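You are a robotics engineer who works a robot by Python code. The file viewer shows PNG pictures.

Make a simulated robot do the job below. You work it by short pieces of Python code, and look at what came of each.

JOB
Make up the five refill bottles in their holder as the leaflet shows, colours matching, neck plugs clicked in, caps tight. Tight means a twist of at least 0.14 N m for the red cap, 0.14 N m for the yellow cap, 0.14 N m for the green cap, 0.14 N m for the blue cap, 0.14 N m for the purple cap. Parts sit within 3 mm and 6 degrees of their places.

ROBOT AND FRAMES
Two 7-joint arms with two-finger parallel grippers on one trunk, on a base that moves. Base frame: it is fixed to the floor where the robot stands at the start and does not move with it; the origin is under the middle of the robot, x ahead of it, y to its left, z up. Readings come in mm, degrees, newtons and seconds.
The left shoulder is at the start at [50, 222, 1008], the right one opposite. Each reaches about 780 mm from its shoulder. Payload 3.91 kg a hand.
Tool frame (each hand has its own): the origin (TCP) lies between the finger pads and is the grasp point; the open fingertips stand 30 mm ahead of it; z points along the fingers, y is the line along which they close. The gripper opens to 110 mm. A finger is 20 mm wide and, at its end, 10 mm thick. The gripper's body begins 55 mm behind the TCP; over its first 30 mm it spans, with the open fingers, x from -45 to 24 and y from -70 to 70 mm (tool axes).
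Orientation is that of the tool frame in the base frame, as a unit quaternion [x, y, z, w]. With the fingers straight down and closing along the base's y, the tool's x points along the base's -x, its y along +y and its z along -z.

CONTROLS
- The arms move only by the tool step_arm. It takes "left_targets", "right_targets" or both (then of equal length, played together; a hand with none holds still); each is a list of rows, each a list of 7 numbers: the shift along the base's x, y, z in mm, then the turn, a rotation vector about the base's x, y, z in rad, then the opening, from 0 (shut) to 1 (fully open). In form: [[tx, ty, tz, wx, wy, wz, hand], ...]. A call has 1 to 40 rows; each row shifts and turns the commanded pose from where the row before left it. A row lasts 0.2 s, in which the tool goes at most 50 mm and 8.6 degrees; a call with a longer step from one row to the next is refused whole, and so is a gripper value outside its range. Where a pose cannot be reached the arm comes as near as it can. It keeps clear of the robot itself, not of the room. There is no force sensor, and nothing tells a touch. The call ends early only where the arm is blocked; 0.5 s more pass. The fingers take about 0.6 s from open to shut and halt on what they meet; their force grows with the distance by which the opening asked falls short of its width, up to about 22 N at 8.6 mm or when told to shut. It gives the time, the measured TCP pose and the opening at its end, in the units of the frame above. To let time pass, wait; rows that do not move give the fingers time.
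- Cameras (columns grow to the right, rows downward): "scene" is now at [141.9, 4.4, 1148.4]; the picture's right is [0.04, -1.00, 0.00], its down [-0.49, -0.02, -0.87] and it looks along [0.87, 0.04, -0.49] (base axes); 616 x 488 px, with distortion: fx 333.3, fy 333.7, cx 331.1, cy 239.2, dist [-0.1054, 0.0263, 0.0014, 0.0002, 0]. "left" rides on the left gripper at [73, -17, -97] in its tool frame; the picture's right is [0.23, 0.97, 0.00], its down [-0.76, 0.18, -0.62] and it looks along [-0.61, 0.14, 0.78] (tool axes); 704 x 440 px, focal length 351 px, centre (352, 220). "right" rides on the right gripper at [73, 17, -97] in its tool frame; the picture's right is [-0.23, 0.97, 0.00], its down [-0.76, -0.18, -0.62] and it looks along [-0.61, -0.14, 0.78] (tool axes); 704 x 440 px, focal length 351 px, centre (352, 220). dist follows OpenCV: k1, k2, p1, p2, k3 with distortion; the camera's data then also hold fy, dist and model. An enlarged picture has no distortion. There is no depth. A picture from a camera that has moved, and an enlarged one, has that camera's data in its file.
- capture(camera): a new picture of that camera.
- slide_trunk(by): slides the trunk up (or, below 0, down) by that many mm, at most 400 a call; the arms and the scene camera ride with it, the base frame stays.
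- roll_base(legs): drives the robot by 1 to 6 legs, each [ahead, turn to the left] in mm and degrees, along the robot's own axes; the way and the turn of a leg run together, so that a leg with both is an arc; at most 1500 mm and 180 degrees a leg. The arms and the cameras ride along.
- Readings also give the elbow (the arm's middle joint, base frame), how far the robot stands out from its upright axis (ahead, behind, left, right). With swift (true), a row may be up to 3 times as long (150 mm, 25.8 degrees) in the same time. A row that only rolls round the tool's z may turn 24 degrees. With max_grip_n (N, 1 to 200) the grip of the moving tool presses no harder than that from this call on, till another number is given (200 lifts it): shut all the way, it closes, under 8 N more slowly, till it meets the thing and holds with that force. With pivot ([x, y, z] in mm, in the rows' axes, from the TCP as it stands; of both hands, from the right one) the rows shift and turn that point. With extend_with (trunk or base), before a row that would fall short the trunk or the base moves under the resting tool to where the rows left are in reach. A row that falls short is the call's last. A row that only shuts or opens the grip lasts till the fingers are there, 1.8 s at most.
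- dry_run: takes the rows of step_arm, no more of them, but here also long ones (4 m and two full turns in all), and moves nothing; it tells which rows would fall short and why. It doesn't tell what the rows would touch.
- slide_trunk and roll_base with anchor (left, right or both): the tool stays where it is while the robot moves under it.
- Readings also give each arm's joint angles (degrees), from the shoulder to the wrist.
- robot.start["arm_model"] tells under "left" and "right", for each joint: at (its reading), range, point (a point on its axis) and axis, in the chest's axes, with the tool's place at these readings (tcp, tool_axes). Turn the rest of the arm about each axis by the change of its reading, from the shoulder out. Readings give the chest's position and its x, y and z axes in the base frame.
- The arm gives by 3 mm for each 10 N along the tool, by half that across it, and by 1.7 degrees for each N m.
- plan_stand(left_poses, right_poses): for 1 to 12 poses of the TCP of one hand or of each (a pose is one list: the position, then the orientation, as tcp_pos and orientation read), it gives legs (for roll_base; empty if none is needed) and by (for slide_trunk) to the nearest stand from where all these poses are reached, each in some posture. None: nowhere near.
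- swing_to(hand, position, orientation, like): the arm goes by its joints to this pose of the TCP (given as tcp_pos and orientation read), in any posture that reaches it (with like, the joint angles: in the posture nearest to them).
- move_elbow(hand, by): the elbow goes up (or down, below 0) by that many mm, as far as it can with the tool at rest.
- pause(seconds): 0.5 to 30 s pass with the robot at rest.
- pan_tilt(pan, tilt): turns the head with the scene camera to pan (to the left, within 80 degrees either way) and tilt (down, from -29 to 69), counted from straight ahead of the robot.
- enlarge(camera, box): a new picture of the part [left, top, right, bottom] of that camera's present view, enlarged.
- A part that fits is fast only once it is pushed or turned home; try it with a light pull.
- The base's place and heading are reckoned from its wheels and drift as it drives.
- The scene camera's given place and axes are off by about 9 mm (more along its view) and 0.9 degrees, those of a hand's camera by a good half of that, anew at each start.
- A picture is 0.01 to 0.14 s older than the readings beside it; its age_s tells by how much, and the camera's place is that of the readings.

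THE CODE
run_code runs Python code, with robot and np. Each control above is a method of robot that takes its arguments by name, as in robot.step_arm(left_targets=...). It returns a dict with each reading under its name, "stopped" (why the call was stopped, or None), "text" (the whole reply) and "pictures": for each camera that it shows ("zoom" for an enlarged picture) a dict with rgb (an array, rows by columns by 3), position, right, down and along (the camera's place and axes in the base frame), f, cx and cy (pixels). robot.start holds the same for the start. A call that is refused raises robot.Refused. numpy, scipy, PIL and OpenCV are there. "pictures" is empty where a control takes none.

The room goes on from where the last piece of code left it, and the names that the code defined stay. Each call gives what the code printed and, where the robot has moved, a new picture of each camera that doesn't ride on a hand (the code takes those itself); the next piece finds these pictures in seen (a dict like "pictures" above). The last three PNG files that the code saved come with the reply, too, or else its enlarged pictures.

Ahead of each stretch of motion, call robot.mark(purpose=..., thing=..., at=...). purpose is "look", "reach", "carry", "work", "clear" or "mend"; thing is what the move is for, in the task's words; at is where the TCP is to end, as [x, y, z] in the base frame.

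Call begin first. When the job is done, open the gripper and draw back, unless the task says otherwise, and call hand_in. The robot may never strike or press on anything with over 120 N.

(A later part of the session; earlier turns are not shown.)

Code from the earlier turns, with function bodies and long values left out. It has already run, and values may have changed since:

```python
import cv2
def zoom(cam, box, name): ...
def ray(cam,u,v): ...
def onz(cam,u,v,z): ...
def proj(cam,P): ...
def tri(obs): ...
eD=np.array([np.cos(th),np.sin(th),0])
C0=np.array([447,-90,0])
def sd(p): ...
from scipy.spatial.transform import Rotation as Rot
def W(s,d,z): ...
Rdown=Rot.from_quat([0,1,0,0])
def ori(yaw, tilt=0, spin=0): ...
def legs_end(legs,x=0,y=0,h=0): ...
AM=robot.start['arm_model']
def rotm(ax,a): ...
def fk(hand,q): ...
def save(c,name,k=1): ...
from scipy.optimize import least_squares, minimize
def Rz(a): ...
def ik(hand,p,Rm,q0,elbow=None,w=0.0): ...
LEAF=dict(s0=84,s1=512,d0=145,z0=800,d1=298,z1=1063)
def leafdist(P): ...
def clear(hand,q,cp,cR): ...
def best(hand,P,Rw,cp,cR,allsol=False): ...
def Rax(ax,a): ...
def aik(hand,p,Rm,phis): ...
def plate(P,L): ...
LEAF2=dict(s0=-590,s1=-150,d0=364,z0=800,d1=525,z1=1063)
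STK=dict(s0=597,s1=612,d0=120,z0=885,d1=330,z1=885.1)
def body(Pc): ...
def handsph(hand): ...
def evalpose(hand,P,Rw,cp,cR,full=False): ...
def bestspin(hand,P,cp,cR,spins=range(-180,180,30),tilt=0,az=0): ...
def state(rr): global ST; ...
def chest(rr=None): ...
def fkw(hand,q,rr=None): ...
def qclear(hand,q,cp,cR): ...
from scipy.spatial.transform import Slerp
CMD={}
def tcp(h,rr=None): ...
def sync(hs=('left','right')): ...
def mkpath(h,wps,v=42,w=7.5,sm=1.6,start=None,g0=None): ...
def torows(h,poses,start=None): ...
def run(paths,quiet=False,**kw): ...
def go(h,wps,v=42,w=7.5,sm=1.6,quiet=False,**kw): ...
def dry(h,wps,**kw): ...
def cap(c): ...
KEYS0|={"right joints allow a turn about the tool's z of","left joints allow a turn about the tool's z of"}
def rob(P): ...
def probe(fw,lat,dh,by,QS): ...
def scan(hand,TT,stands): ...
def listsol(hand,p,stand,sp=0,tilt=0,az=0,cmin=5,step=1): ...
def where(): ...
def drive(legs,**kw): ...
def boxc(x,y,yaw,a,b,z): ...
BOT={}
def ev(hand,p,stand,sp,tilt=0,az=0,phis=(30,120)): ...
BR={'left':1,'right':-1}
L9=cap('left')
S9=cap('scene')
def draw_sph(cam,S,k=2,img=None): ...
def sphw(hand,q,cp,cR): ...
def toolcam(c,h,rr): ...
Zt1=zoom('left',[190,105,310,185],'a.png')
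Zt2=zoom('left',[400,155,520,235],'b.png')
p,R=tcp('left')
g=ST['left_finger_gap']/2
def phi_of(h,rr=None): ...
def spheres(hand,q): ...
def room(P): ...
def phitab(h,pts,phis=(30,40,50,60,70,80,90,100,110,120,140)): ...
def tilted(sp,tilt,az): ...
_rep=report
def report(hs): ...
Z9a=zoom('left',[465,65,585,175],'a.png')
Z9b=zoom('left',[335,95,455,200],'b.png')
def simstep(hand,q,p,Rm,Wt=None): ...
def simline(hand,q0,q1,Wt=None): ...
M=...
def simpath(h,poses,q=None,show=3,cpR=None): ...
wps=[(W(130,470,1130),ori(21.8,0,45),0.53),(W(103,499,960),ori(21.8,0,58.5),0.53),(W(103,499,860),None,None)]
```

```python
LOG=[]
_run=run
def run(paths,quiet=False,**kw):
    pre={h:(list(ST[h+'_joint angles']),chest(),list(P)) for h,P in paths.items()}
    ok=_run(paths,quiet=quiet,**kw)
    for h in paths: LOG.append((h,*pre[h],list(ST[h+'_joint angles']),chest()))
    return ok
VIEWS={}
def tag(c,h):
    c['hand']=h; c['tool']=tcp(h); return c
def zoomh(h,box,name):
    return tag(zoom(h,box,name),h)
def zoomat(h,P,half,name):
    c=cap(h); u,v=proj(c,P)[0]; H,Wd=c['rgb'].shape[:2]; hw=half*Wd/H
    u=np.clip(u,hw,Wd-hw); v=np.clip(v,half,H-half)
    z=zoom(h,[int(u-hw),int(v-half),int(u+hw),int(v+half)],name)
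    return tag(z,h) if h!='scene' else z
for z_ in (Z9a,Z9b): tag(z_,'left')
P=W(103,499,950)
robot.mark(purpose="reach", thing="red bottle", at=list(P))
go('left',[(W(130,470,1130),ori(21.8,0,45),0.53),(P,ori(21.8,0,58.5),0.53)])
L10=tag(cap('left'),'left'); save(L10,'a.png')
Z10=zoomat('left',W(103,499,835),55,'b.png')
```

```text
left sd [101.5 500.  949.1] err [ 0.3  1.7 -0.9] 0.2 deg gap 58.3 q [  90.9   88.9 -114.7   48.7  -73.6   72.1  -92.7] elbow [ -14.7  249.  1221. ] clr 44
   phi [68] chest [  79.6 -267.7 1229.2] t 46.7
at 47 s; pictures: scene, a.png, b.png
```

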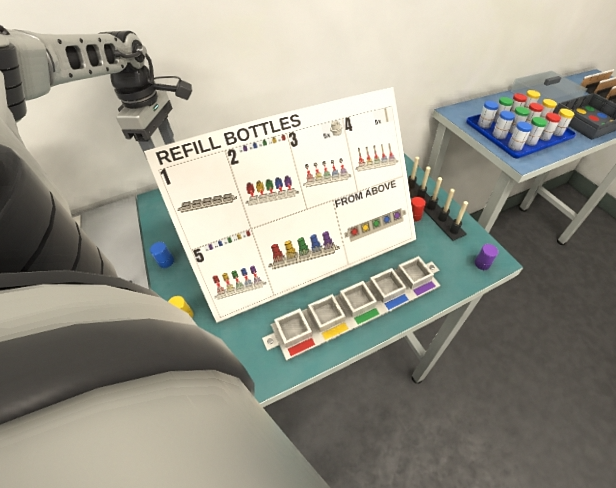

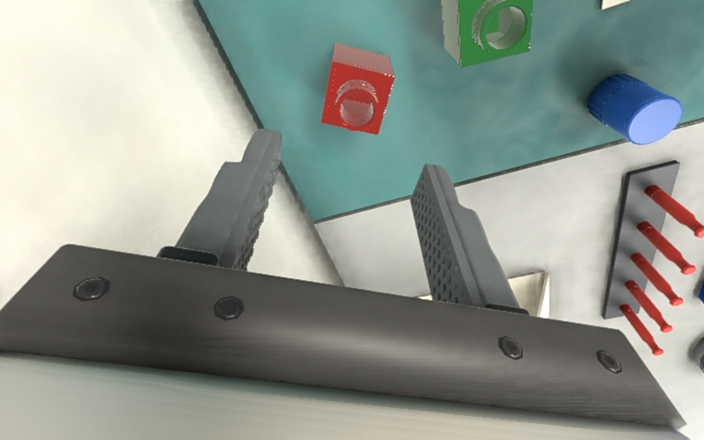

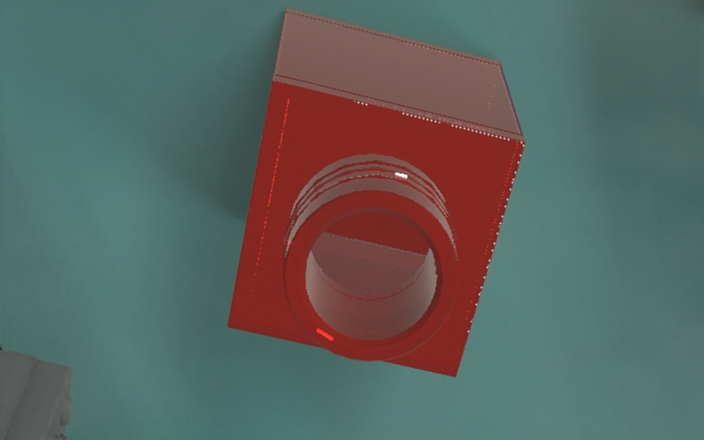

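```python
CAL={'left':np.zeros(6),'right':np.zeros(6)}
def fix(c,cal=None,nz=None):
    """camera with mounting correction (tool axes: mm, deg)"""
    h=c['hand']; cal=CAL[h] if cal is None else cal; Rt=c['tool'][1].as_matrix()
    dR=Rot.from_rotvec(np.radians(Rt@cal[3:])); pos=np.array(c['position'])+Rt@cal[:3]
    if nz is not None: pos=pos+nz[:3]; dR=Rot.from_rotvec(np.radians(nz[3:]))*dR
    A=np.stack([c['right'],c['down'],c['along']],0)@dR.as_matrix().T
    o=dict(c); o.update(position=pos,right=A[0],down=A[1],along=A[2]); return o
class BA:
    def __init__(s): s.P={}; s.prior={}; s.obs=[]; s.views=[]
    def par(s,n,v,sig=None):
        s.P[n]=np.atleast_1d(np.array(v,float))
        if sig is not None: s.prior[n]=(s.P[n].copy(),np.broadcast_to(np.array(sig,float),s.P[n].shape))
    def add(s,c,fn,uv,sig=1.5,pose=None,rigid=False):
        key='nz%s'%(np.round(c['position'],1).tolist(),) if pose is None else pose
        if key not in s.P: s.par(key,np.zeros(6),[.5,.5,.5,.08,.08,.08])
        s.obs.append((c,fn,np.array(uv,float).reshape(-1,2),sig,None if rigid else key))
    def res(s,P,split=False):
        r=[]
        for c,fn,uv,sig,key in s.obs:
            cc=fix(c,P['cal'+c['hand']],None if key is None else P[key]); r.append(((proj(cc,fn(P))-uv)/sig).ravel())
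        if split: return r
        for n,(m,sg) in s.prior.items(): r.append((P[n]-m)/sg)
        return np.concatenate(r)
    def solve(s):
        ks=list(s.P); sz=np.cumsum([0]+[len(s.P[k]) for k in ks]); un=lambda x:{k:x[sz[i]:sz[i+1]] for i,k in enumerate(ks)}
        o=least_squares(lambda x:s.res(un(x)),np.concatenate([s.P[k] for k in ks]),loss='soft_l1',f_scale=2.0)
        s.P=un(o.x); s.sig=un(np.sqrt(np.diag(np.linalg.pinv(o.jac.T@o.jac))))
        return [round(float(np.sqrt(np.mean(x**2))),1) for x in s.res(s.P,True)]
def sqpts(x,y,yaw,a,z):
    return boxc(x,y,np.radians(yaw),a,a,z)
def addbox(ba,c,n,top,bot,sig=1.5):
    cc=fix(c)
    for pts,lev in ((top,1),(bot,0)):
        fn0=lambda P,n=n,lev=lev: sqpts(*P[n],P['a'][0],P['zt'][0]+lev*P['hb'][0])
        pr=proj(cc,fn0(ba.P)); idx=[int(np.argmin(np.linalg.norm(pr-p,axis=1))) for p in pts]
        assert len(set(idx))==len(idx)
        if pts: ba.add(c,lambda P,f=fn0,idx=idx:f(P)[idx],pts,sig)
ba=BA(); ba.par('calleft',np.zeros(6),[3,3,3,.4,.4,.4]); ba.par('calright',np.zeros(6),[3,3,3,.4,.4,.4])
ba.par('zt',800,10); ba.par('a',36,2); ba.par('hb',44,5)
for n,v in BOT.items(): ba.par(n,[v[0],v[1],np.degrees(v[2])])
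addbox(ba,Z10,'red',[(272,80),(524,141),(457,377),(228,326)],[(286,9),(501,62)])
addbox(ba,Z9a,'red',[(240,294),(327,330),(264,413),(179,379)],[(204,242),(148,324)])
addbox(ba,Z9a,'green',[(179,87),(297,80),(274,192),(163,200)],[(141,47),(250,39),(127,150)])
addbox(ba,Z9b,'yellow',[(167,133),(280,137),(271,240),(164,237)],[(168,82),(274,86)])
addbox(ba,Z9b,'blue',[(471,79),(527,162),(433,224),(375,141)],[(450,28),(362,92)])
addbox(ba,L10,'green',[(461,66),(531,50)],[(445,51)],0.8)
def addtips(ba,c,gap,items,sig=8):
    p,R=c['tool']
    ba.add(c,lambda P:np.array([p+R.apply([x,sg*gap/2,30]) for x,sg,_ in items]),[uv for _,_,uv in items],sig)
for z_ in (Zt1,Zt2): z_['hand']='left'; z_['tool']=Z9a['tool']
addtips(ba,Zt2,77.2,[(10,1,(276,71)),(-10,1,(184,273))]); addtips(ba,Zt1,77.2,[(10,-1,(398,124))])
print(ba.solve())
def showba(ks):
    for k in ks:
        v=ba.P[k]; print(k,np.round(v,2).tolist(),'+-',np.round(ba.sig[k],2).tolist(), (sd([v[0],v[1],0])[:2],'yaw %.1f'%((v[2]-21.8+45)%90-45)) if k in BOT else '')
showba(['calleft','zt','a','hb','red','green','blue','yellow'])
```

```text
[0.5, 0.3, 0.7, 0.4, 0.5, 0.6, 0.6, 0.5, 0.7, 0.5, 1.1, 2.1, 0.5, 0.4]
calleft [-1.07, 0.21, -0.66, 0.05, 0.24, -0.26] +- [0.88, 0.7, 1.14, 0.14, 0.18, 0.27] 
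zt [800.98] +- [2.0] 
a [35.81] +- [0.2] 
hb [43.38] +- [0.53] 
red [946.14, -1.53, 170.9] +- [0.84, 1.1, 0.36] (array([103.2, 496.3]), 'yaw -30.9')
green [878.46, -45.86, 17.19] +- [0.76, 0.88, 0.5] (array([119.2, 417. ]), 'yaw -4.6')
blue [940.27, -125.02, 140.5] +- [0.96, 0.9, 0.6] (array([215.7, 445. ]), 'yaw 28.7')
yellow [968.69, -194.66, 190.81] +- [1.22, 0.94, 0.59] (array([290.9, 445.5]), 'yaw -11.0')
at 47 s; pictures: none, as the robot has not moved
```

```python
def grip(h,g,n=1,**kw):
    return run({h:[(CMD[h][0],CMD[h][1],g)]*n},**kw)
def relyaw(y,near): return near+((y-21.8-near+45)%90-45)
v=ba.P['red']; P=np.array([v[0],v[1],860.]); Rg=ori(21.8,0,relyaw(v[2],58))
robot.mark(purpose="reach", thing="red bottle", at=list(P))
go('left',[(P,Rg,0.5)],v=32)
grip('left',0)
print(ST['left_finger_gap'])
Z11=zoomat('left',P-[0,0,20],70,'a.png')
wps=[(P+[0,0,60],None,None,30),(W(120,475,1120),ori(21.8,0,65),None),(W(170,330,1160),ori(21.8,0,75),None),(W(215,230,1130),ori(21.8,0,85),None),(W(222,130,990),ori(21.8,0,90),None),(W(215,78,930),None,None)]
simpath('left',mkpath('left',wps),show=2); print(dry('left',wps))
```

```text
left sd [100.8 495.9 858.6] err [-1.2  2.1 -1.4] 0.2 deg gap 55.2 q [  68.1   77.5 -120.3   36.5  -46.7   57.9 -102. ] elbow [  32.6  250.  1188.4] clr 42
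   phi [41] chest [  79.4 -267.8 1229.2] t 48.2
left sd [100.6 495.9 858.9] err [-1.3  2.3 -1.1] 0.2 deg gap 35.2 q [  68.2   77.5 -120.3   36.5  -46.8   57.9 -101.9] elbow [  32.6  250.  1188.4] clr 42
   phi [41] chest [  79.4 -267.8 1229.2] t 49.2
35.2
[103. 496. 896.] [  80.   83. -120.   44.  -59.   62.  -96.] e 0.0 clr 48 phi 52
[107. 491. 969.] [  94.   92. -111.   54.  -80.   77.  -87.] e 0.0 clr 53 phi 75
[ 114.  482. 1052.] [103.  95. -98.  60. -93.  94. -80.] e 0.0 clr 61 phi 95
[ 125.  459. 1121.] [ 109.   95.  -89.   67. -100.  107.  -72.] e 0.0 clr 85 phi 108
[ 151.  385. 1145.] [111. 100. -87.  88. -95. 114. -50.] e 0.0 clr 83 phi 110
[ 179.  310. 1153.] [104. 101. -79. 105. -86. 114. -27.] e 0.0 clr 55 phi 108
[ 210.  238. 1128.] [102.  99. -83. 119. -82. 108.  -3.] e 0.0 clr 62 phi 102
[ 218.  185. 1068.] [ 97. 100. -90. 131. -86.  96.  10.] e 0.0 clr 75 phi 94
[ 221.  137. 1000.] [  90.   96. -100.  138.  -98.   83.   24.] e 0.0 clr 83 phi 86
[216.  87. 940.] [  81.   87. -109.  142. -113.   74.   40.] e 0.0 clr 95 phi 80
[215.  78. 930.] [  80.   85. -110.  142. -116.   73.   43.] e 0.0 clr 98 phi 79
min clr 48
every row is in reach
at 49 s; pictures: scene, a.png
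```

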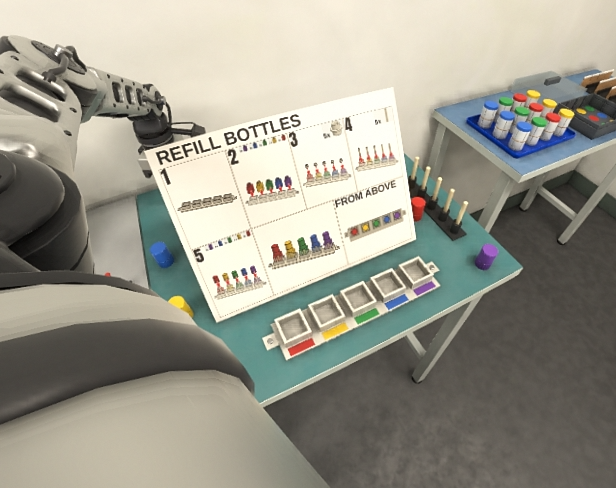

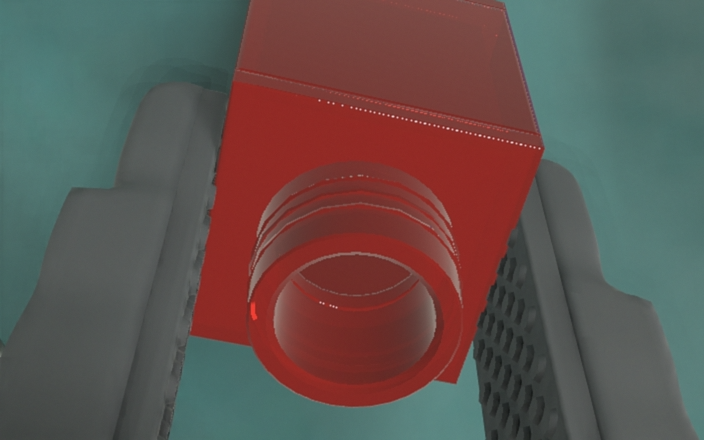

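```python
wps=[(P+[0,0,60],None,None,30),(W(120,475,1120),ori(21.8,0,65),None),(W(170,330,1160),ori(21.8,0,75),None),(W(215,230,1130),ori(21.8,0,85),None),(W(224,130,990),ori(21.8,0,90),None),(W(212,76,915),None,None,30)]
robot.mark(purpose="carry", thing="red bottle", at=list(W(212,76,915)))
go('left',wps)
L12=tag(cap('left'),'left'); save(L12,'a.png',2)
Z12=zoomat('left',W(212,76,850),90,'b.png')
```

```text
left sd [210.9  77.1 912.8] err [ 0.6  1.4 -2.2] 0.2 deg gap 35.2 q [  75.4   84.  -110.7  141.5 -119.8   70.2   44.8] elbow [   7.   249.9 1210.2] clr 91
   phi [77] chest [  80.2 -267.3 1230.9] t 54.4
at 54 s; pictures: scene, a.png, b.png
```

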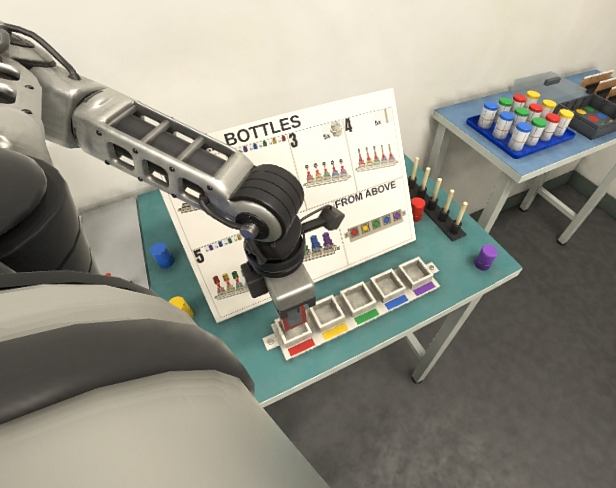

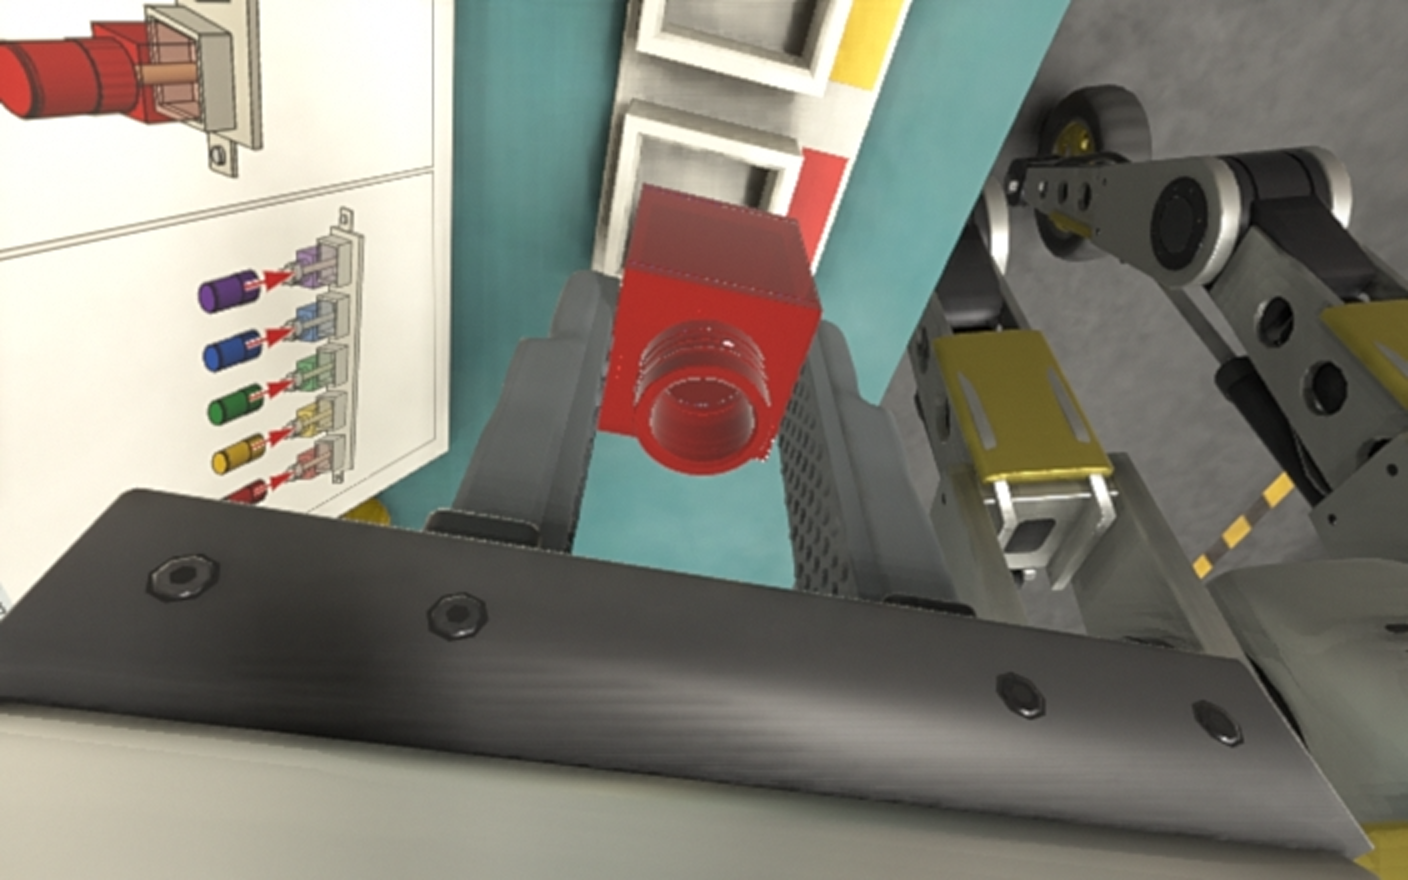

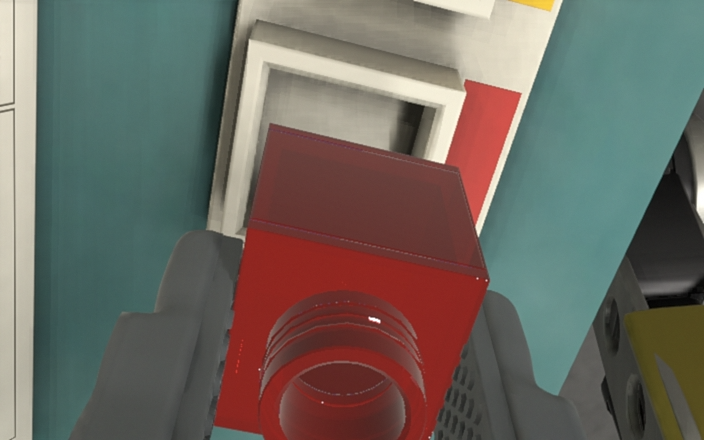

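```python
Z12b=zoomh('left',[280,0,460,145],'a.png')
Z12c=zoomh('left',[285,120,425,245],'b.png')
Z12d=zoom('scene',[335,245,445,335],'c.png')
```

```text
at 54 s; pictures: a.png, b.png, c.png
```

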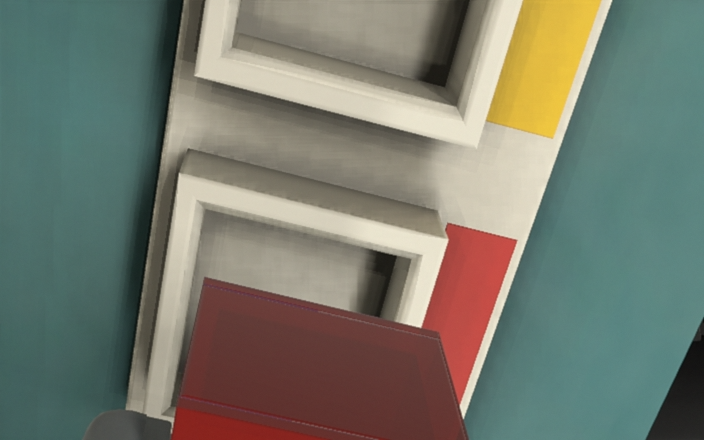

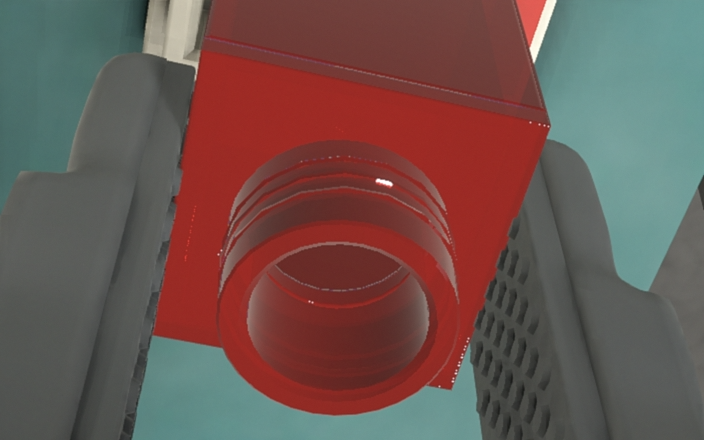

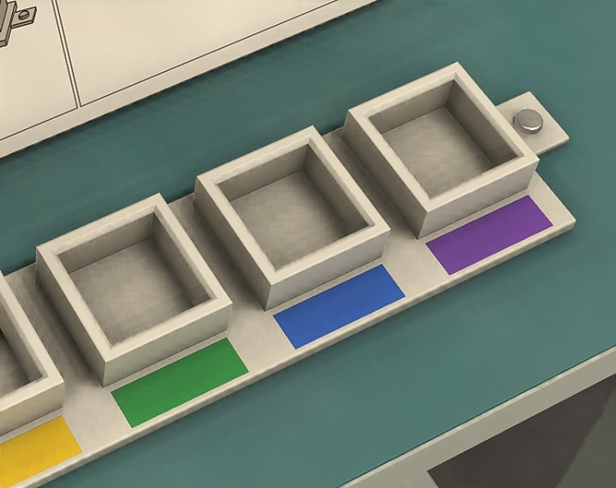

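```python
CAL['scene']=np.zeros(6)
def tags(c):
    c['hand']='scene'; c['tool']=(np.array(c['position']),Rot.from_matrix(np.stack([c['right'],c['down'],c['along']],1))); return c
ba.par('calscene',np.zeros(6),[4,4,8,.6,.6,.6])
h0=W(212,76,0); ba.par('hold',[h0[0],h0[1],21.8]); ba.par('pitch',62.5,2); ba.par('po',47.5,2); ba.par('pi',37.5,2); ba.par('zr',821,5); ba.par('tb',4,1.5); ba.par('ch',2,1.5)
def pocket(P,i,key='hold'):
    x,y,yaw=P[key]; a=np.radians(yaw); return np.array([x+i*P['pitch'][0]*np.sin(a),y-i*P['pitch'][0]*np.cos(a),yaw])
CN={'BL':0,'BR':1,'FR':2,'FL':3}
def addpk(c,items,sig=1.5,key='hold'):
    def fn(P):
        o=[]
        for i,lev,cn,_ in items:
            size,z={'t':(P['po'][0],P['zr'][0]),'b':(P['po'][0],P['zt'][0]+P['tb'][0]),'i':(P['pi'][0],P['zr'][0]-P['ch'][0])}[lev]
            o.append(sqpts(*pocket(P,i,key),size,z)[CN[cn]])
        return np.array(o)
    ba.add(c,fn,[x[3] for x in items],sig)
addpk(Z12b,[(0,'t','BR',(180,172)),(0,'t','FR',(447,238)),(0,'t','BL',(147,415)),(0,'b','BR',(189,149)),(0,'b','FR',(438,209)),(1,'t','BL',(195,76)),(1,'t','FL',(476,147))])
addpk(Z12b,[(0,'i','BR',(204,209)),(0,'i','FR',(413,259))],3)
addpk(tags(Z12d),[(2,'t','BL',(37,249)),(2,'t','BR',(160,194)),(2,'t','FR',(232,305)),(2,'t','FL',(107,367)),(2,'b','FL',(104,386)),(3,'t','BL',(196,177)),(3,'t','BR',(312,126)),(3,'t','FR',(389,229)),(3,'t','FL',(270,288)),(3,'b','FL',(265,308)),(4,'t','BL',(347,111)),(4,'t','BR',(457,62)),(4,'t','FR',(538,158)),(4,'t','FL',(426,215)),(4,'b','FL',(418,236))])
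def heldpts(P,n,tool,lev):
    o=P[n]; L=sqpts(0,0,0,P['a'][0],(1-lev)*P['hb'][0]); L=Rot.from_rotvec(np.radians(o[3:])).apply(L)+o[:3]
    return tool[0]+tool[1].apply(L)
def addheld(c,n,top,bot,sig=1.5):
    if n not in ba.P: ba.par(n,[0,0,14,0,0,0],[5,.4,5,.4,2,.4])
    cc=fix(c)
    for pts,lev in ((top,1),(bot,0)):
        if not pts: continue
        pr=proj(cc,heldpts(ba.P,n,c['tool'],lev)); idx=[int(np.argmin(np.linalg.norm(pr-p,axis=1))) for p in pts]
        ba.add(c,lambda P,idx=idx,lev=lev:heldpts(P,n,c['tool'],lev)[idx],pts,sig)
addheld(Z12b,'hred',[],[(205,277),(440,332)]); addheld(Z12c,'hred',[(201,50),(550,125),(453,389),(154,334)],[])
addbox(ba,Z11,'red',[(233,81),(543,149),(456,383),(190,335)],[],6) if False else None
print(ba.solve()); showba(['calleft','calscene','zt','a','hb','pitch','po','pi','zr','tb','ch','hold','hred'])
def nzkey(c): return 'nz%s'%(np.round(c['position'],1).tolist(),)
bb=heldpts(ba.P,'hred',Z12b['tool'],0); pk=pocket(ba.P,0)
e=bb[0]-bb[1]; print('bottle bottom',sd(bb.mean(0)),'yaw',(np.degrees(np.arctan2(e[1],e[0]))-21.8+45)%90-45,'pocket',sd([pk[0],pk[1],0]),pk[2]-21.8)
print(toolcam(Z12b,'left',ST)[0],toolcam(Z10,'left',{'left_tcp_pos':Z10['tool'][0],'left_orientation':Z10['tool'][1].as_quat()})[0])
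```

```text
[0.4, 0.2, 0.7, 0.4, 0.5, 0.6, 0.6, 0.6, 0.8, 0.5, 1.1, 2.1, 0.6, 0.4, 1.6, 0.5, 0.7, 0.3, 0.5]
calleft [-0.94, 0.5, -0.82, 0.11, 0.24, -0.19] +- [0.83, 0.56, 1.07, 0.13, 0.16, 0.22] 
calscene [0.37, -6.48, 13.22, 0.05, -0.36, 0.06] +- [3.05, 3.77, 4.77, 0.35, 0.32, 0.3] 
zt [800.16] +- [1.77] 
a [35.85] +- [0.18] 
hb [43.77] +- [0.45] 
pitch [61.83] +- [0.6] 
po [47.19] +- [0.46] 
pi [37.22] +- [0.64] 
zr [818.56] +- [2.01] 
tb [3.21] +- [1.45] 
ch [-0.01] +- [1.23] 
hold [597.96, -255.42, 22.39] +- [0.65, 1.05, 0.29] 
hred [0.08, -0.08, 12.7, -0.1, 0.23, -0.38] +- [0.98, 0.36, 1.33, 0.24, 0.31, 0.27] 
bottle bottom [211.3  77.2 856.3] yaw 0.4995870369071156 pocket [209.7  78.7   0. ] 0.5864459838843743
[ 72.2 -17.4 -99.2] [ 72.9 -16.4 -97.2]
at 54 s; pictures: none, as the robot has not moved
```

```python
dv=np.array([pk[0],pk[1],803.0])-bb.mean(0); print(dv)
P0=CMD['left'][0]; P1=P0+dv
robot.mark(purpose="carry", thing="red bottle", at=list(P1))
go('left',[(P1+[0,0,28],None,None,25),(P1,None,None,12)])
Z13=zoomh('left',[250,60,470,240],'a.png')
print(sd(Z13['position'])-sd(Z12b['position']))
```

```text
[  0.9   2.1 -53.3]
left sd [208.7  78.4 865.6] err [0.1 1.8 3.9] 0.3 deg gap 35.2 q [  76.3   78.5 -122.   135.5 -128.    62.3   49.3] elbow [  34.6  255.9 1197.2] clr 64
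   phi [70] chest [  78.3 -267.6 1226.8] t 55.6
[ -1.8   0.7 -47.7]
at 56 s; pictures: scene, a.png
```

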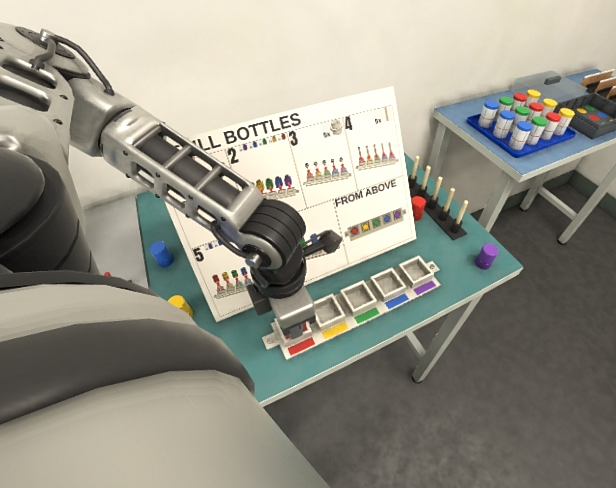

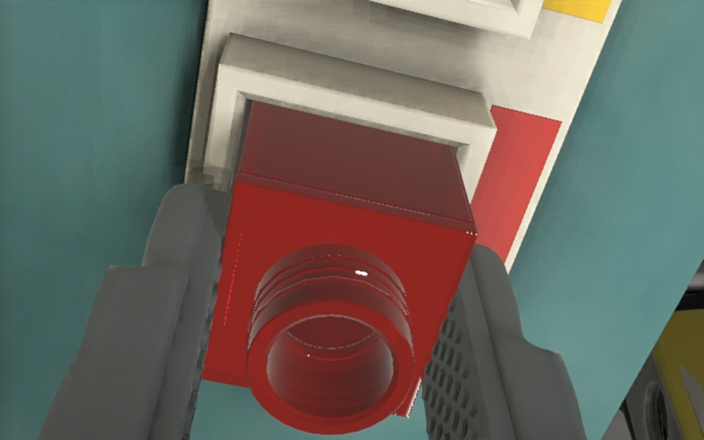

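```python
ba.par('zf',806,6)
ba.add(Z12d,lambda P:np.array([sqpts(*pocket(P,i),P['pi'][0],P['zf'][0])[1] for i in (2,3,4)]),[(153,237),(301,168),(447,104)],2.5)
addpk(Z13,[(0,'t','BR',(219,63)),(0,'t','FR',(497,129)),(0,'b','BR',(232,32)),(0,'b','FR',(484,92)),(1,'t','FL',(530,39))])
addpk(Z13,[(0,'i','BR',(245,93)),(0,'i','FR',(460,146))],3)
ba.par('hred2',[0,0,14,0,0,0],[5,.4,5,.4,2,.4]); addheld(Z13,'hred2',[(233,180),(476,235),(409,417),(202,380)],[])
print(ba.solve()); showba(['calleft','calscene','zt','a','hb','pitch','po','pi','zr','tb','ch','zf','hold','hred','hred2'])
print(sd(heldpts(ba.P,'hred2',Z13['tool'],0).mean(0)))
c=cap('left'); print(sd(c['position'])-sd(Z13['position']),c['age_s'])
```

```text
[0.5, 0.3, 0.7, 0.4, 0.5, 0.6, 0.6, 0.6, 0.7, 0.5, 1.0, 2.2, 0.6, 0.2, 1.9, 0.5, 0.8, 0.3, 0.5, 0.5, 1.1, 0.6, 0.7]
calleft [-0.86, 0.64, -0.62, 0.08, 0.22, -0.13] +- [0.81, 0.5, 1.03, 0.13, 0.15, 0.2] 
calscene [1.21, -7.68, 12.46, 0.09, -0.39, 0.21] +- [2.99, 3.92, 4.68, 0.37, 0.31, 0.27] 
zt [801.37] +- [1.64] 
a [35.72] +- [0.18] 
hb [43.53] +- [0.44] 
pitch [61.54] +- [0.57] 
po [46.88] +- [0.44] 
pi [37.28] +- [0.5] 
zr [821.94] +- [1.72] 
tb [4.36] +- [1.34] 
ch [0.72] +- [0.83] 
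zf [805.51] +- [2.06] 
hold [598.2, -255.94, 22.22] +- [0.55, 0.93, 0.26] 
hred [0.27, -0.02, 11.82, -0.13, 0.23, -0.32] +- [0.9, 0.29, 1.3, 0.24, 0.31, 0.25] 
hred2 [0.83, -0.12, 14.2, -0.1, -0.37, -0.3] +- [0.97, 0.3, 1.45, 0.37, 0.84, 0.3] 
[209.5  78.6 807.9]
[0. 0. 0.] 0.027
at 56 s; pictures: none, as the robot has not moved
```

```python
def S_(sp): return ori(21.8,0,sp)
def to_back(s,d,sp,g,z=950,s0=220):
    return [(W(s0+4,135,990),S_(90),g),(W(0.6*s0+0.4*s,235,1115),None,g),(W(0.25*s0+0.75*s,350,1125),S_((90+sp)/2),g),(W(s,d,1060),S_(sp),g),(W(s,d,z),None,g)]
for n in ('yellow','blue','green'):
    v=ba.P[n]; s,d,_=sd([v[0],v[1],0]); sp=relyaw(v[2],80)
    wps=[(CMD['left'][0]+[0,0,50],None,0.5)]+to_back(s,d,sp,0.5,860)
    print(n,sp); simpath('left',mkpath('left',wps),show=3)
```

```text
yellow 78.91128130871286
[216. 100. 942.] [  88.   89. -114.  141. -111.   74.   36.] e 0.0 clr 85 phi 80
[ 233.  173. 1038.] [ 101.   96. -100.  131.  -90.   91.   17.] e 0.0 clr 71 phi 91
[ 253.  257. 1116.] [108.  91. -92. 111. -85. 105.   1.] e 0.0 clr 39 phi 100
[ 277.  371. 1110.] [105.  82. -94.  80. -90. 102. -27.] e 0.0 clr 50 phi 98
[ 291.  445. 1029.] [ 94.  72. -98.  54. -86.  87. -48.] e 0.0 clr 77 phi 85
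[291. 445. 908.] [  77.   66. -101.   46.  -77.   70.  -52.] e 0.0 clr 49 phi 70
[291. 445. 860.] [  69.   61. -100.   37.  -72.   65.  -57.] e 0.0 clr 15 phi 65
min clr 15
blue 118.6072324121936
[216.  99. 941.] [  88.   89. -114.  141. -111.   74.   37.] e 0.0 clr 85 phi 80
[ 222.  172. 1037.] [ 101.   98. -100.  133.  -91.   92.   16.] e 0.0 clr 71 phi 92
[ 218.  256. 1115.] [108.  98. -90. 115. -85. 107.   3.] e 0.0 clr 40 phi 102
[ 217.  371. 1110.] [106.  92. -91.  88. -91. 104.  -5.] e 0.0 clr 51 phi 101
[ 216.  445. 1028.] [  97.   86. -100.   67.  -88.   88.   -9.] e 0.0 clr 74 phi 87
[216. 445. 907.] [  82.   80. -109.   60.  -77.   66.  -13.] e 0.0 clr 61 phi 67
[216. 445. 860.] [  74.   75. -111.   53.  -70.   59.  -16.] e 0.0 clr 35 phi 58
min clr 23
green 85.25253492058089
[215.  99. 941.] [  88.   89. -114.  141. -111.   74.   37.] e 0.0 clr 85 phi 80
[ 209.  170. 1034.] [ 100.  101. -100.  135.  -91.   91.   15.] e 0.0 clr 71 phi 92
[ 176.  248. 1113.] [107. 106. -88. 121. -84. 109.  -3.] e 0.0 clr 45 phi 104
[ 142.  356. 1114.] [106. 106. -87.  98. -92. 109. -29.] e 0.0 clr 41 phi 106
[ 120.  417. 1026.] [ 102.  105. -100.   84.  -93.   91.  -44.] e 0.0 clr 49 phi 93
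[120. 417. 906.] [  97.   99. -121.   78.  -86.   66.  -45.] e 0.1 clr 53 phi 71
[120. 417. 860.] [  93.   93. -131.   73.  -77.   54.  -48.] e 0.0 clr 33 phi 58
min clr 26
at 56 s; pictures: none, as the robot has not moved
```

```python
def to_back(s,d,sp,g,z=950,s0=220,zt=1135):
    return [(W(s0+4,135,990),S_(90),g),(W(0.6*s0+0.4*s,230,zt-15),None,g),(W(0.25*s0+0.75*s,345,zt),S_((90+sp)/2),g),(W(s,d,1075),S_(sp),g),(W(s,d,z),None,g)]
robot.mark(purpose="clear", thing="red bottle", at=list(CMD['left'][0]+[0,0,55]))
run({'left':[(CMD['left'][0]+[0,0,3],CMD['left'][1],0.40),(CMD['left'][0]+[0,0,4],CMD['left'][1],0.48)]+mkpath('left',[(CMD['left'][0]+[0,0,58],None,0.53)],start=(CMD['left'][0]+[0,0,4],CMD['left'][1]),g0=0.5,v=35)})
L14=tag(cap('left'),'left'); Z14=zoomat('left',W(212,78,840),80,'a.png')
v=ba.P['yellow']; s,d,_=sd([v[0],v[1],0]); sp=relyaw(v[2],80)
robot.mark(purpose="reach", thing="yellow bottle", at=list(W(s,d,950)))
go('left',to_back(s,d,sp,0.53))
L15=tag(cap('left'),'left'); save(L15,'b.png'); Z15=zoomat('left',W(s,d,835),55,'c.png')
```

```text
left sd [210.7  78.6 919.6] err [ 1.   0.1 -0.1] 0.4 deg gap 57.5 q [  82.4   84.9 -115.5  142.3 -117.6   70.9   44. ] elbow [   3.3  253.7 1211.2] clr 93
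   phi [78] chest [  78.6 -267.4 1226.6] t 57.4
left sd [290.  444.6 949. ] err [-0.9  0.9 -1. ] 0.2 deg gap 57.5 q [ 79.1  70.2 -94.7  51.4 -83.4  76.  -48.9] elbow [  78.8  254.7 1207.5] clr 70
   phi [78] chest [  79.7 -266.7 1230.6] t 61.2
at 61 s; pictures: scene, a.png, b.png, c.png
```

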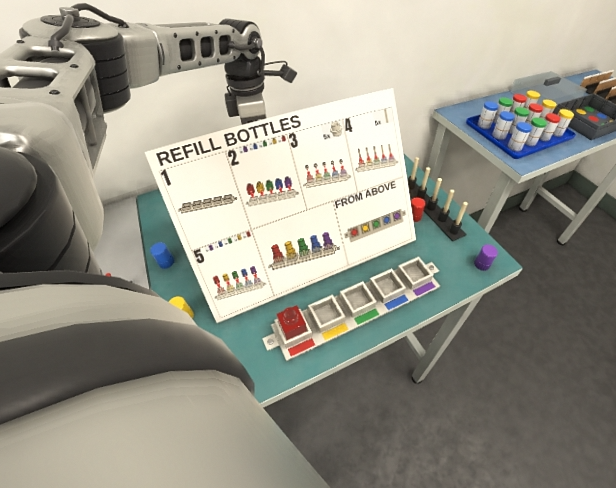

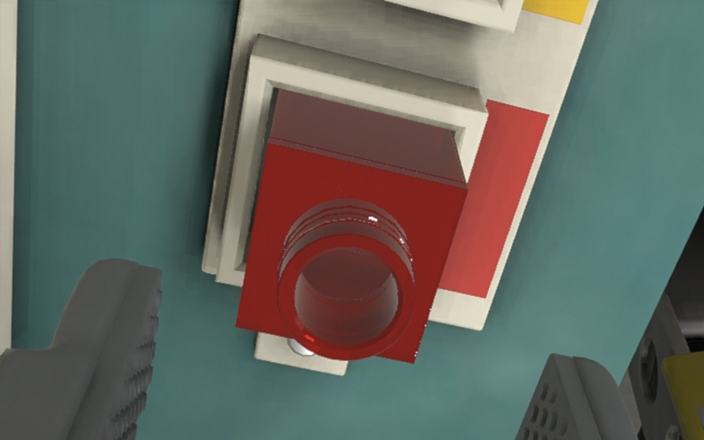

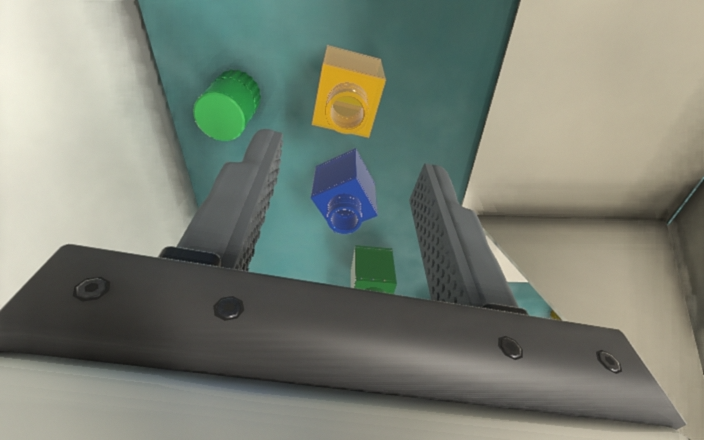

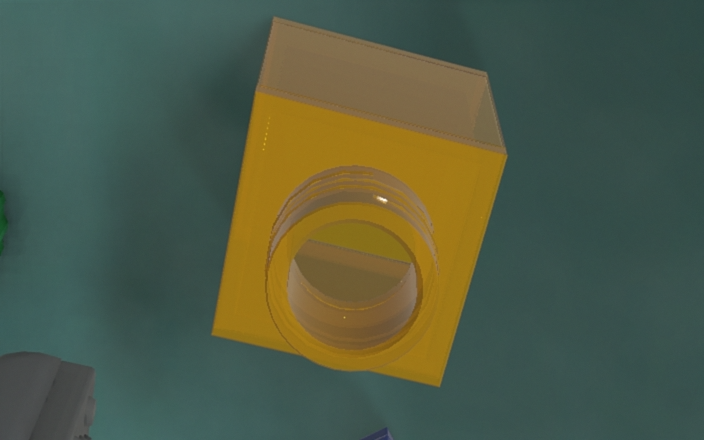

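```python
Z15c=zoomh('left',[165,60,293,150],'a.png')
addbox(ba,Z15,'yellow',[(255,91),(507,155),(440,386),(212,334)],[(274,17),(486,71)])
addpk(Z14,[(0,'t','BR',(252,55)),(0,'t','FR',(488,113)),(0,'t','BL',(216,281)),(0,'b','BR',(260,34)),(0,'b','FR',(480,88)),(1,'t','FL',(513,31))])
ba.par('redin',[*pocket(ba.P,0)])
ba.add(Z14,lambda P:sqpts(*P['redin'],P['a'][0],P['zf'][0]+P['hb'][0])[[1,2,3,0]],[(268,143),(468,189),(414,363),(236,326)])
addbox(ba,L15,'blue',[(377,215),(311,196),(351,176)],[(356,150),(317,166)],0.8)
print(ba.solve()); showba(['calleft','zt','a','hb','pitch','po','pi','zr','tb','zf','hold','redin','yellow','blue'])
v=ba.P['yellow']; P=np.array([v[0],v[1],863.]); Rg=S_(relyaw(v[2],80))
simpath('left',mkpath('left',[(P,Rg,0.5)],v=25),show=1)
```

```text
[0.5, 0.3, 0.7, 0.4, 0.5, 0.6, 0.7, 0.5, 0.7, 0.6, 1.1, 2.2, 0.8, 0.4, 1.9, 0.5, 0.9, 0.3, 0.5, 0.6, 1.0, 0.6, 0.7, 0.5, 0.7, 0.6, 0.2, 2.8, 1.6]
calleft [-0.39, 0.73, -1.01, 0.13, 0.21, -0.09] +- [0.78, 0.47, 0.98, 0.11, 0.12, 0.16] 
zt [801.65] +- [1.38] 
a [35.73] +- [0.15] 
hb [43.65] +- [0.4] 
pitch [61.59] +- [0.43] 
po [46.85] +- [0.33] 
pi [37.26] +- [0.43] 
zr [822.7] +- [1.45] 
tb [4.56] +- [1.06] 
zf [806.45] +- [1.49] 
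hold [598.28, -256.01, 22.2] +- [0.47, 0.75, 0.21] 
redin [597.46, -255.24, 22.1] +- [0.49, 0.77, 0.37] 
yellow [968.09, -195.09, 190.68] +- [0.58, 0.66, 0.27] (array([291.1, 444.8]), 'yaw -11.1')
blue [939.95, -125.72, 140.37] +- [0.55, 0.68, 0.48] (array([216.2, 444.4]), 'yaw 28.6')
[291. 445. 944.] [ 78.  69. -95.  50. -83.  75. -50.] e 0.1 clr 69 phi 77
[291. 445. 928.] [ 76.  68. -95.  49. -82.  73. -50.] e 0.0 clr 60 phi 75
[291. 445. 906.] [ 73.  66. -95.  46. -80.  71. -52.] e 0.0 clr 47 phi 73
[291. 445. 885.] [ 70.  64. -95.  42. -78.  68. -53.] e 0.0 clr 33 phi 71
[291. 445. 869.] [ 68.  62. -95.  39. -77.  66. -55.] e 0.0 clr 21 phi 69
[291. 445. 863.] [ 67.  61. -95.  38. -76.  66. -56.] e 0.1 clr 17 phi 69
min clr 17
at 61 s; pictures: a.png
```

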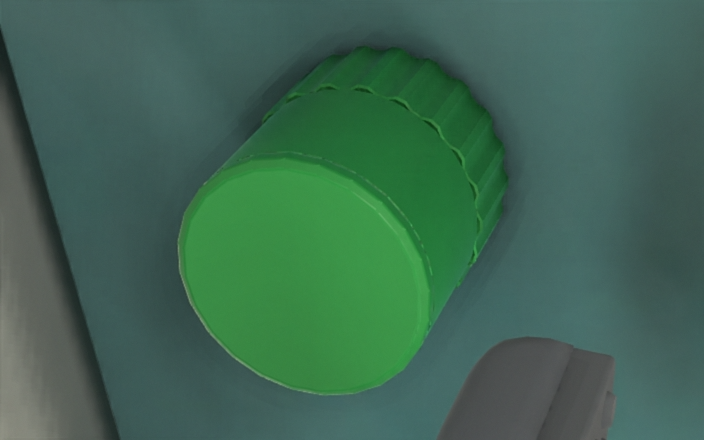

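```python
for k in CAL: CAL[k]=ba.P['cal'+k].copy()
L9['hand']='left'; L9['tool']=Z9a['tool']; tags(S9)
pTL,e1=tri([(fix(L9),673.5,29),(fix(S9),145,151)]); pTR,e2=tri([(fix(L9),25.5,135.5),(fix(S9),394,88)]); print(sd(pTL),e1,sd(pTR),e2)
a_,b_=sd(pTL),sd(pTR); LEAF.update(s0=a_[0],s1=b_[0],d1=(a_[1]+b_[1])/2+2,z1=(a_[2]+b_[2])/2)
robot.mark(purpose="reach", thing="yellow bottle", at=list(P))
q=simpath('left',mkpath('left',[(P,Rg,0.5)],v=25),show=0)
if qclear('left',q,*chest())<25:
    state(robot.move_elbow(hand='left',by=35)); print(ST['stopped'],{k:ST[k] for k in ST if k not in KEYS0}); report(['left'])
    q=simpath('left',mkpath('left',[(P,Rg,0.5)],v=25),show=0)
```

```text
[  96.6  300.7 1064.7] [0.5461288823383736, 0.5461288823382344] [ 517.8  301.8 1061. ] [0.033731831430317834, 0.03373183143015663]
min clr 17
None {}
left sd [289.4 441.4 950.5] err [-4.1  0.2  0.5] 0.2 deg gap 57.5 q [ 100.1   67.  -131.2   51.5  -65.6   68.2  -51.1] elbow [  95.   254.  1237.8] clr 71
   phi [59] chest [  80.3 -267.5 1228.5] t 62.5
min clr 32
at 62 s; pictures: scene
```

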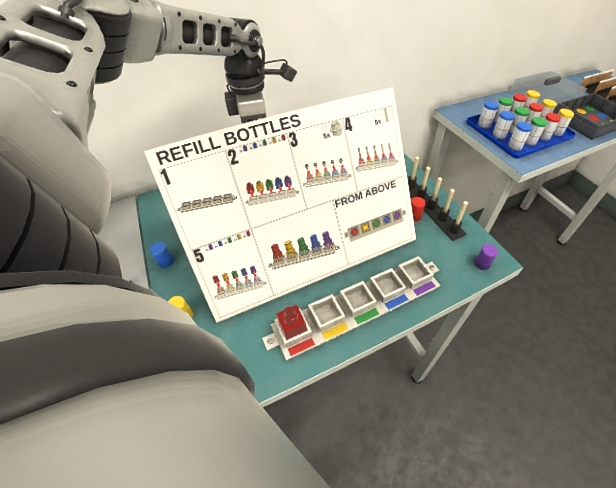

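```python
def tc(c):
    p,R=c['tool']; Rm=R.as_matrix(); return Rm.T@(np.array(c['position'])-p), Rm.T@np.stack([c['right'],c['down'],c['along']],1)
X_=[tc(c) for c in (L9,L10,L12,Z13,L14,L15,tag(cap('left'),'left'))]
print(np.array([x[0] for x in X_]))
RC={'left':Rot.from_matrix([x[1] for x in X_]).mean()}
print([np.round(np.degrees((Rot.from_matrix(x[1])*RC['left'].inv()).as_rotvec()),2).tolist() for x in X_])
Mm=np.diag([1,-1,1.]); RC['right']=Rot.from_matrix(Mm@RC['left'].as_matrix()@np.diag([-1,1,1.]))
TC={'left':np.array([73,-17,-97.3]),'right':np.array([73,17,-97.3])}
def campose(c,h):
    R=Rot.from_matrix(np.stack([c['right'],c['down'],c['along']],1))*RC[h].inv()
    return np.array(c['position'])-R.apply(TC[h]),R
def now(h): return campose(cap(h),h)
def tag(c,h):
    c['hand']=h; c['tool']=campose(c,h); return c
print(now('left')[0]-CMD['left'][0], tcp('left')[0]-CMD['left'][0], L15['position']-cap('left')['position'])
print(now('right')[0]-tcp('right')[0], np.degrees((now('right')[1]*tcp('right')[1].inv()).as_rotvec()))
```

```text
[[ 74.  -17.  -97.9]
 [ 72.9 -16.4 -97.2]
 [ 72.2 -17.4 -99.2]
 [ 72.8 -16.9 -98.5]
 [ 71.5 -16.6 -98.2]
 [ 73.1 -15.1 -98.4]
 [ 73.6 -18.5 -96.8]]
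[[0.02, 0.0, 0.03], [-0.01, 0.08, 0.09], [-0.03, 0.01, -0.04], [0.13, -0.03, -0.03], [-0.01, -0.13, -0.03], [-0.11, 0.07, -0.04], [0.02, -0.0, 0.02]]
[-2.5 -0.1 -0. ] [-4.1  0.2  0.5] [-0.2  0.3 -0.1]
[0.4 0.9 0.1] [-0.  -0.2  0. ]
at 62 s; pictures: none, as the robot has not moved
```

```python
def sync(hs=('left','right')):
    for h in hs: CMD[h]=now(h)
def report(hs):
    for h in hs:
        p,R=now(h)
        print(h,'sd',sd(p),'err',p-CMD[h][0],'%.1f deg'%np.degrees((R*CMD[h][1].inv()).magnitude()),'gap',ST[h+'_finger_gap'],'q',np.round(ST[h+'_joint angles']).astype(int).tolist(),'phi %d clr %.0f t %s'%(phi_of(h),qclear(h,ST[h+'_joint angles'],*chest()),ST['time_s']))
sync()
def to_front(s,d,sp,i,z=915):
    pk=pocket(ba.P,i); s1,d1,_=sd([pk[0],pk[1],0]); Rp=S_(90+pk[2]-21.8)
    return [(W(s,d,925),None,None,30),(W(s,d-10,1110),S_((sp*3+90)/4),None),(W(0.6*s+0.4*s1,335,1160),S_((sp+90)/2),None),(W(0.2*s+0.8*s1+4,225,1135),Rp,None),(W(s1+4,130,990),None,None),(W(s1,d1,z),None,None,30)]
robot.mark(purpose="reach", thing="yellow bottle", at=list(P))
go('left',[(P,Rg,0.5)],v=30); grip('left',0)
s,d,_=sd(P); wps=to_front(s,d,79,1)
q=simpath('left',mkpath('left',wps),show=0)
assert 33<ST['left_finger_gap']<38
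robot.mark(purpose="carry", thing="yellow bottle", at=list(wps[-1][0]))
go('left',wps)
Z16b=zoomh('left',[280,0,460,145],'a.png'); Z16c=zoomh('left',[285,120,425,245],'b.png')
```

```text
left sd [288.9 445.9 862.7] err [ 0.2  2.5 -0.3] 0.3 deg gap 55.5 q [78, 60, -121, 37, -58, 61, -59] phi 51 clr 27 t 63.8
left sd [288.  446.1 864.7] err [0.  3.3 1.7] 0.3 deg gap 35.1 q [78, 60, -121, 37, -58, 61, -59] phi 51 clr 28 t 64.8
min clr 37
left sd [273.   79.4 915.1] err [ 0.6 -1.   0.1] 0.3 deg gap 35.1 q [94, 70, -125, 131, -110, 66, 47] phi 73 clr 88 t 69.4
at 69 s; pictures: scene, a.png, b.png
```

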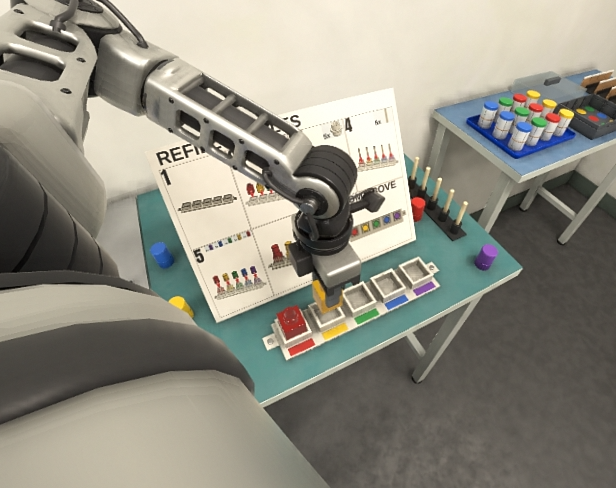

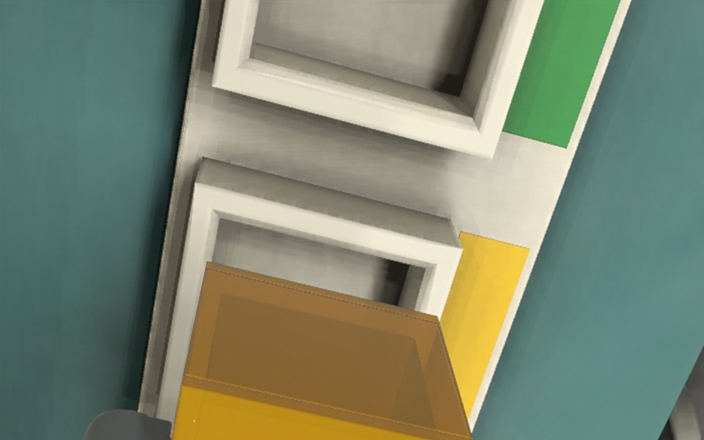

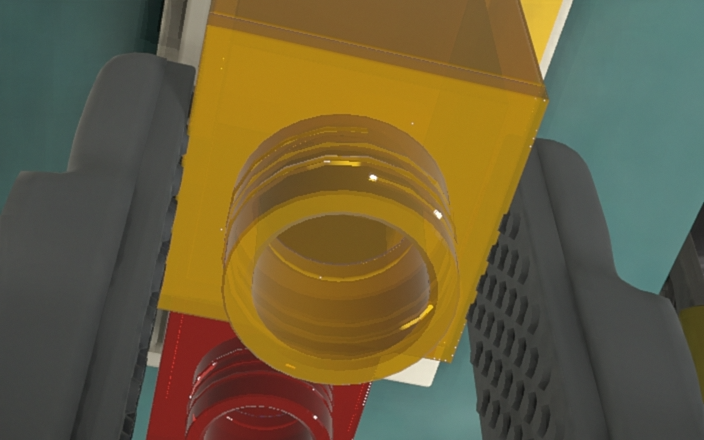

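```python
for k in list(ba.prior):
    if k.startswith('nz'): ba.prior[k]=(np.zeros(6),np.array([.8,.8,.8,.08,.08,.08]))
def _add(s,c,fn,uv,sig=1.5,pose=None,rigid=False):
    key=nzkey(c) if pose is None else pose
    if key not in s.P: s.par(key,np.zeros(6),[.8,.8,.8,.08,.08,.08])
    s.obs.append((c,fn,np.array(uv,float).reshape(-1,2),sig,None if rigid else key))
BA.add=_add
def addheld(c,n,top,bot,sig=1.5):
    if n not in ba.P: ba.par(n,[0,0,14,0,0,0],[5,.4,5,.4,2,.4])
    cc=fix(c)
    for pts,lev in ((top,1),(bot,0)):
        if not pts: continue
        pr=proj(cc,heldpts(ba.P,n,c['tool'],lev)); idx=[int(np.argmin(np.linalg.norm(pr-p,axis=1))) for p in pts]
        ba.add(c,lambda P,idx=idx,lev=lev:heldpts(P,n,c['tool'],lev)[idx],pts,sig,rigid=True)
def truepts(c,pts):
    nz=ba.P[nzkey(c)]; o=np.array(c['position']); return o+nz[:3]+Rot.from_rotvec(np.radians(nz[3:])).apply(pts-o)
def seat(n,c,i):
    bb=truepts(c,heldpts(ba.P,n,c['tool'],0)); pk=pocket(ba.P,i); e=bb[0]-bb[1]
    dy=(pk[2]-np.degrees(np.arctan2(e[1],e[0]))+45)%90-45
    dv=np.array([pk[0],pk[1],ba.P['zf'][0]+1.0])-bb.mean(0); print('shift',dv,'yaw %.1f'%dy); return dv,dy
addpk(Z16b,[(1,'t','BR',(195,182)),(1,'t','FR',(463,248)),(1,'t','BL',(157,416)),(1,'b','BR',(203,157)),(1,'b','FR',(452,219)),(2,'t','BL',(212,86)),(2,'t','FL',(493,158))])
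addheld(Z16b,'hyel',[],[(207,262),(438,316)]); addheld(Z16c,'hyel',[(206,25),(549,99),(452,362),(158,308)],[])
print(ba.solve()[-4:]); showba(['calleft','zt','zr','zf','pitch','hold','hyel'])
dv,dy=seat('hyel',Z16b,1)
assert np.linalg.norm(dv[:2])<8 and abs(dy)<3
P1=CMD['left'][0]+dv; R1=Rot.from_euler('z',dy,degrees=True)*CMD['left'][1]
robot.mark(purpose="carry", thing="yellow bottle", at=list(P1))
go('left',[(P1+[0,0,28],R1,None,25),(P1,None,None,12)])
Z17=zoomh('left',[250,60,470,240],'a.png')
```

```text
[1.6, 2.8, 0.3, 0.2]
calleft [0.06, 0.81, -1.03, 0.17, 0.16, -0.01] +- [0.87, 0.45, 1.04, 0.11, 0.12, 0.16] 
zt [801.55] +- [1.52] 
zr [822.31] +- [1.5] 
zf [806.19] +- [1.58] 
pitch [61.71] +- [0.4] 
hold [598.32, -256.24, 22.09] +- [0.52, 0.91, 0.2] 
hyel [2.94, -0.17, 17.79, 0.14, 0.14, -0.14] +- [0.84, 0.3, 1.18, 0.23, 0.28, 0.22] 
shift [ -2.5   2.5 -46.5] yaw -0.2
left sd [268.9  79.  870.1] err [1.2 0.2 1.6] 0.3 deg gap 35.1 q [84, 68, -124, 127, -118, 61, 49] phi 71 clr 66 t 70.7
at 71 s; pictures: scene, a.png
```

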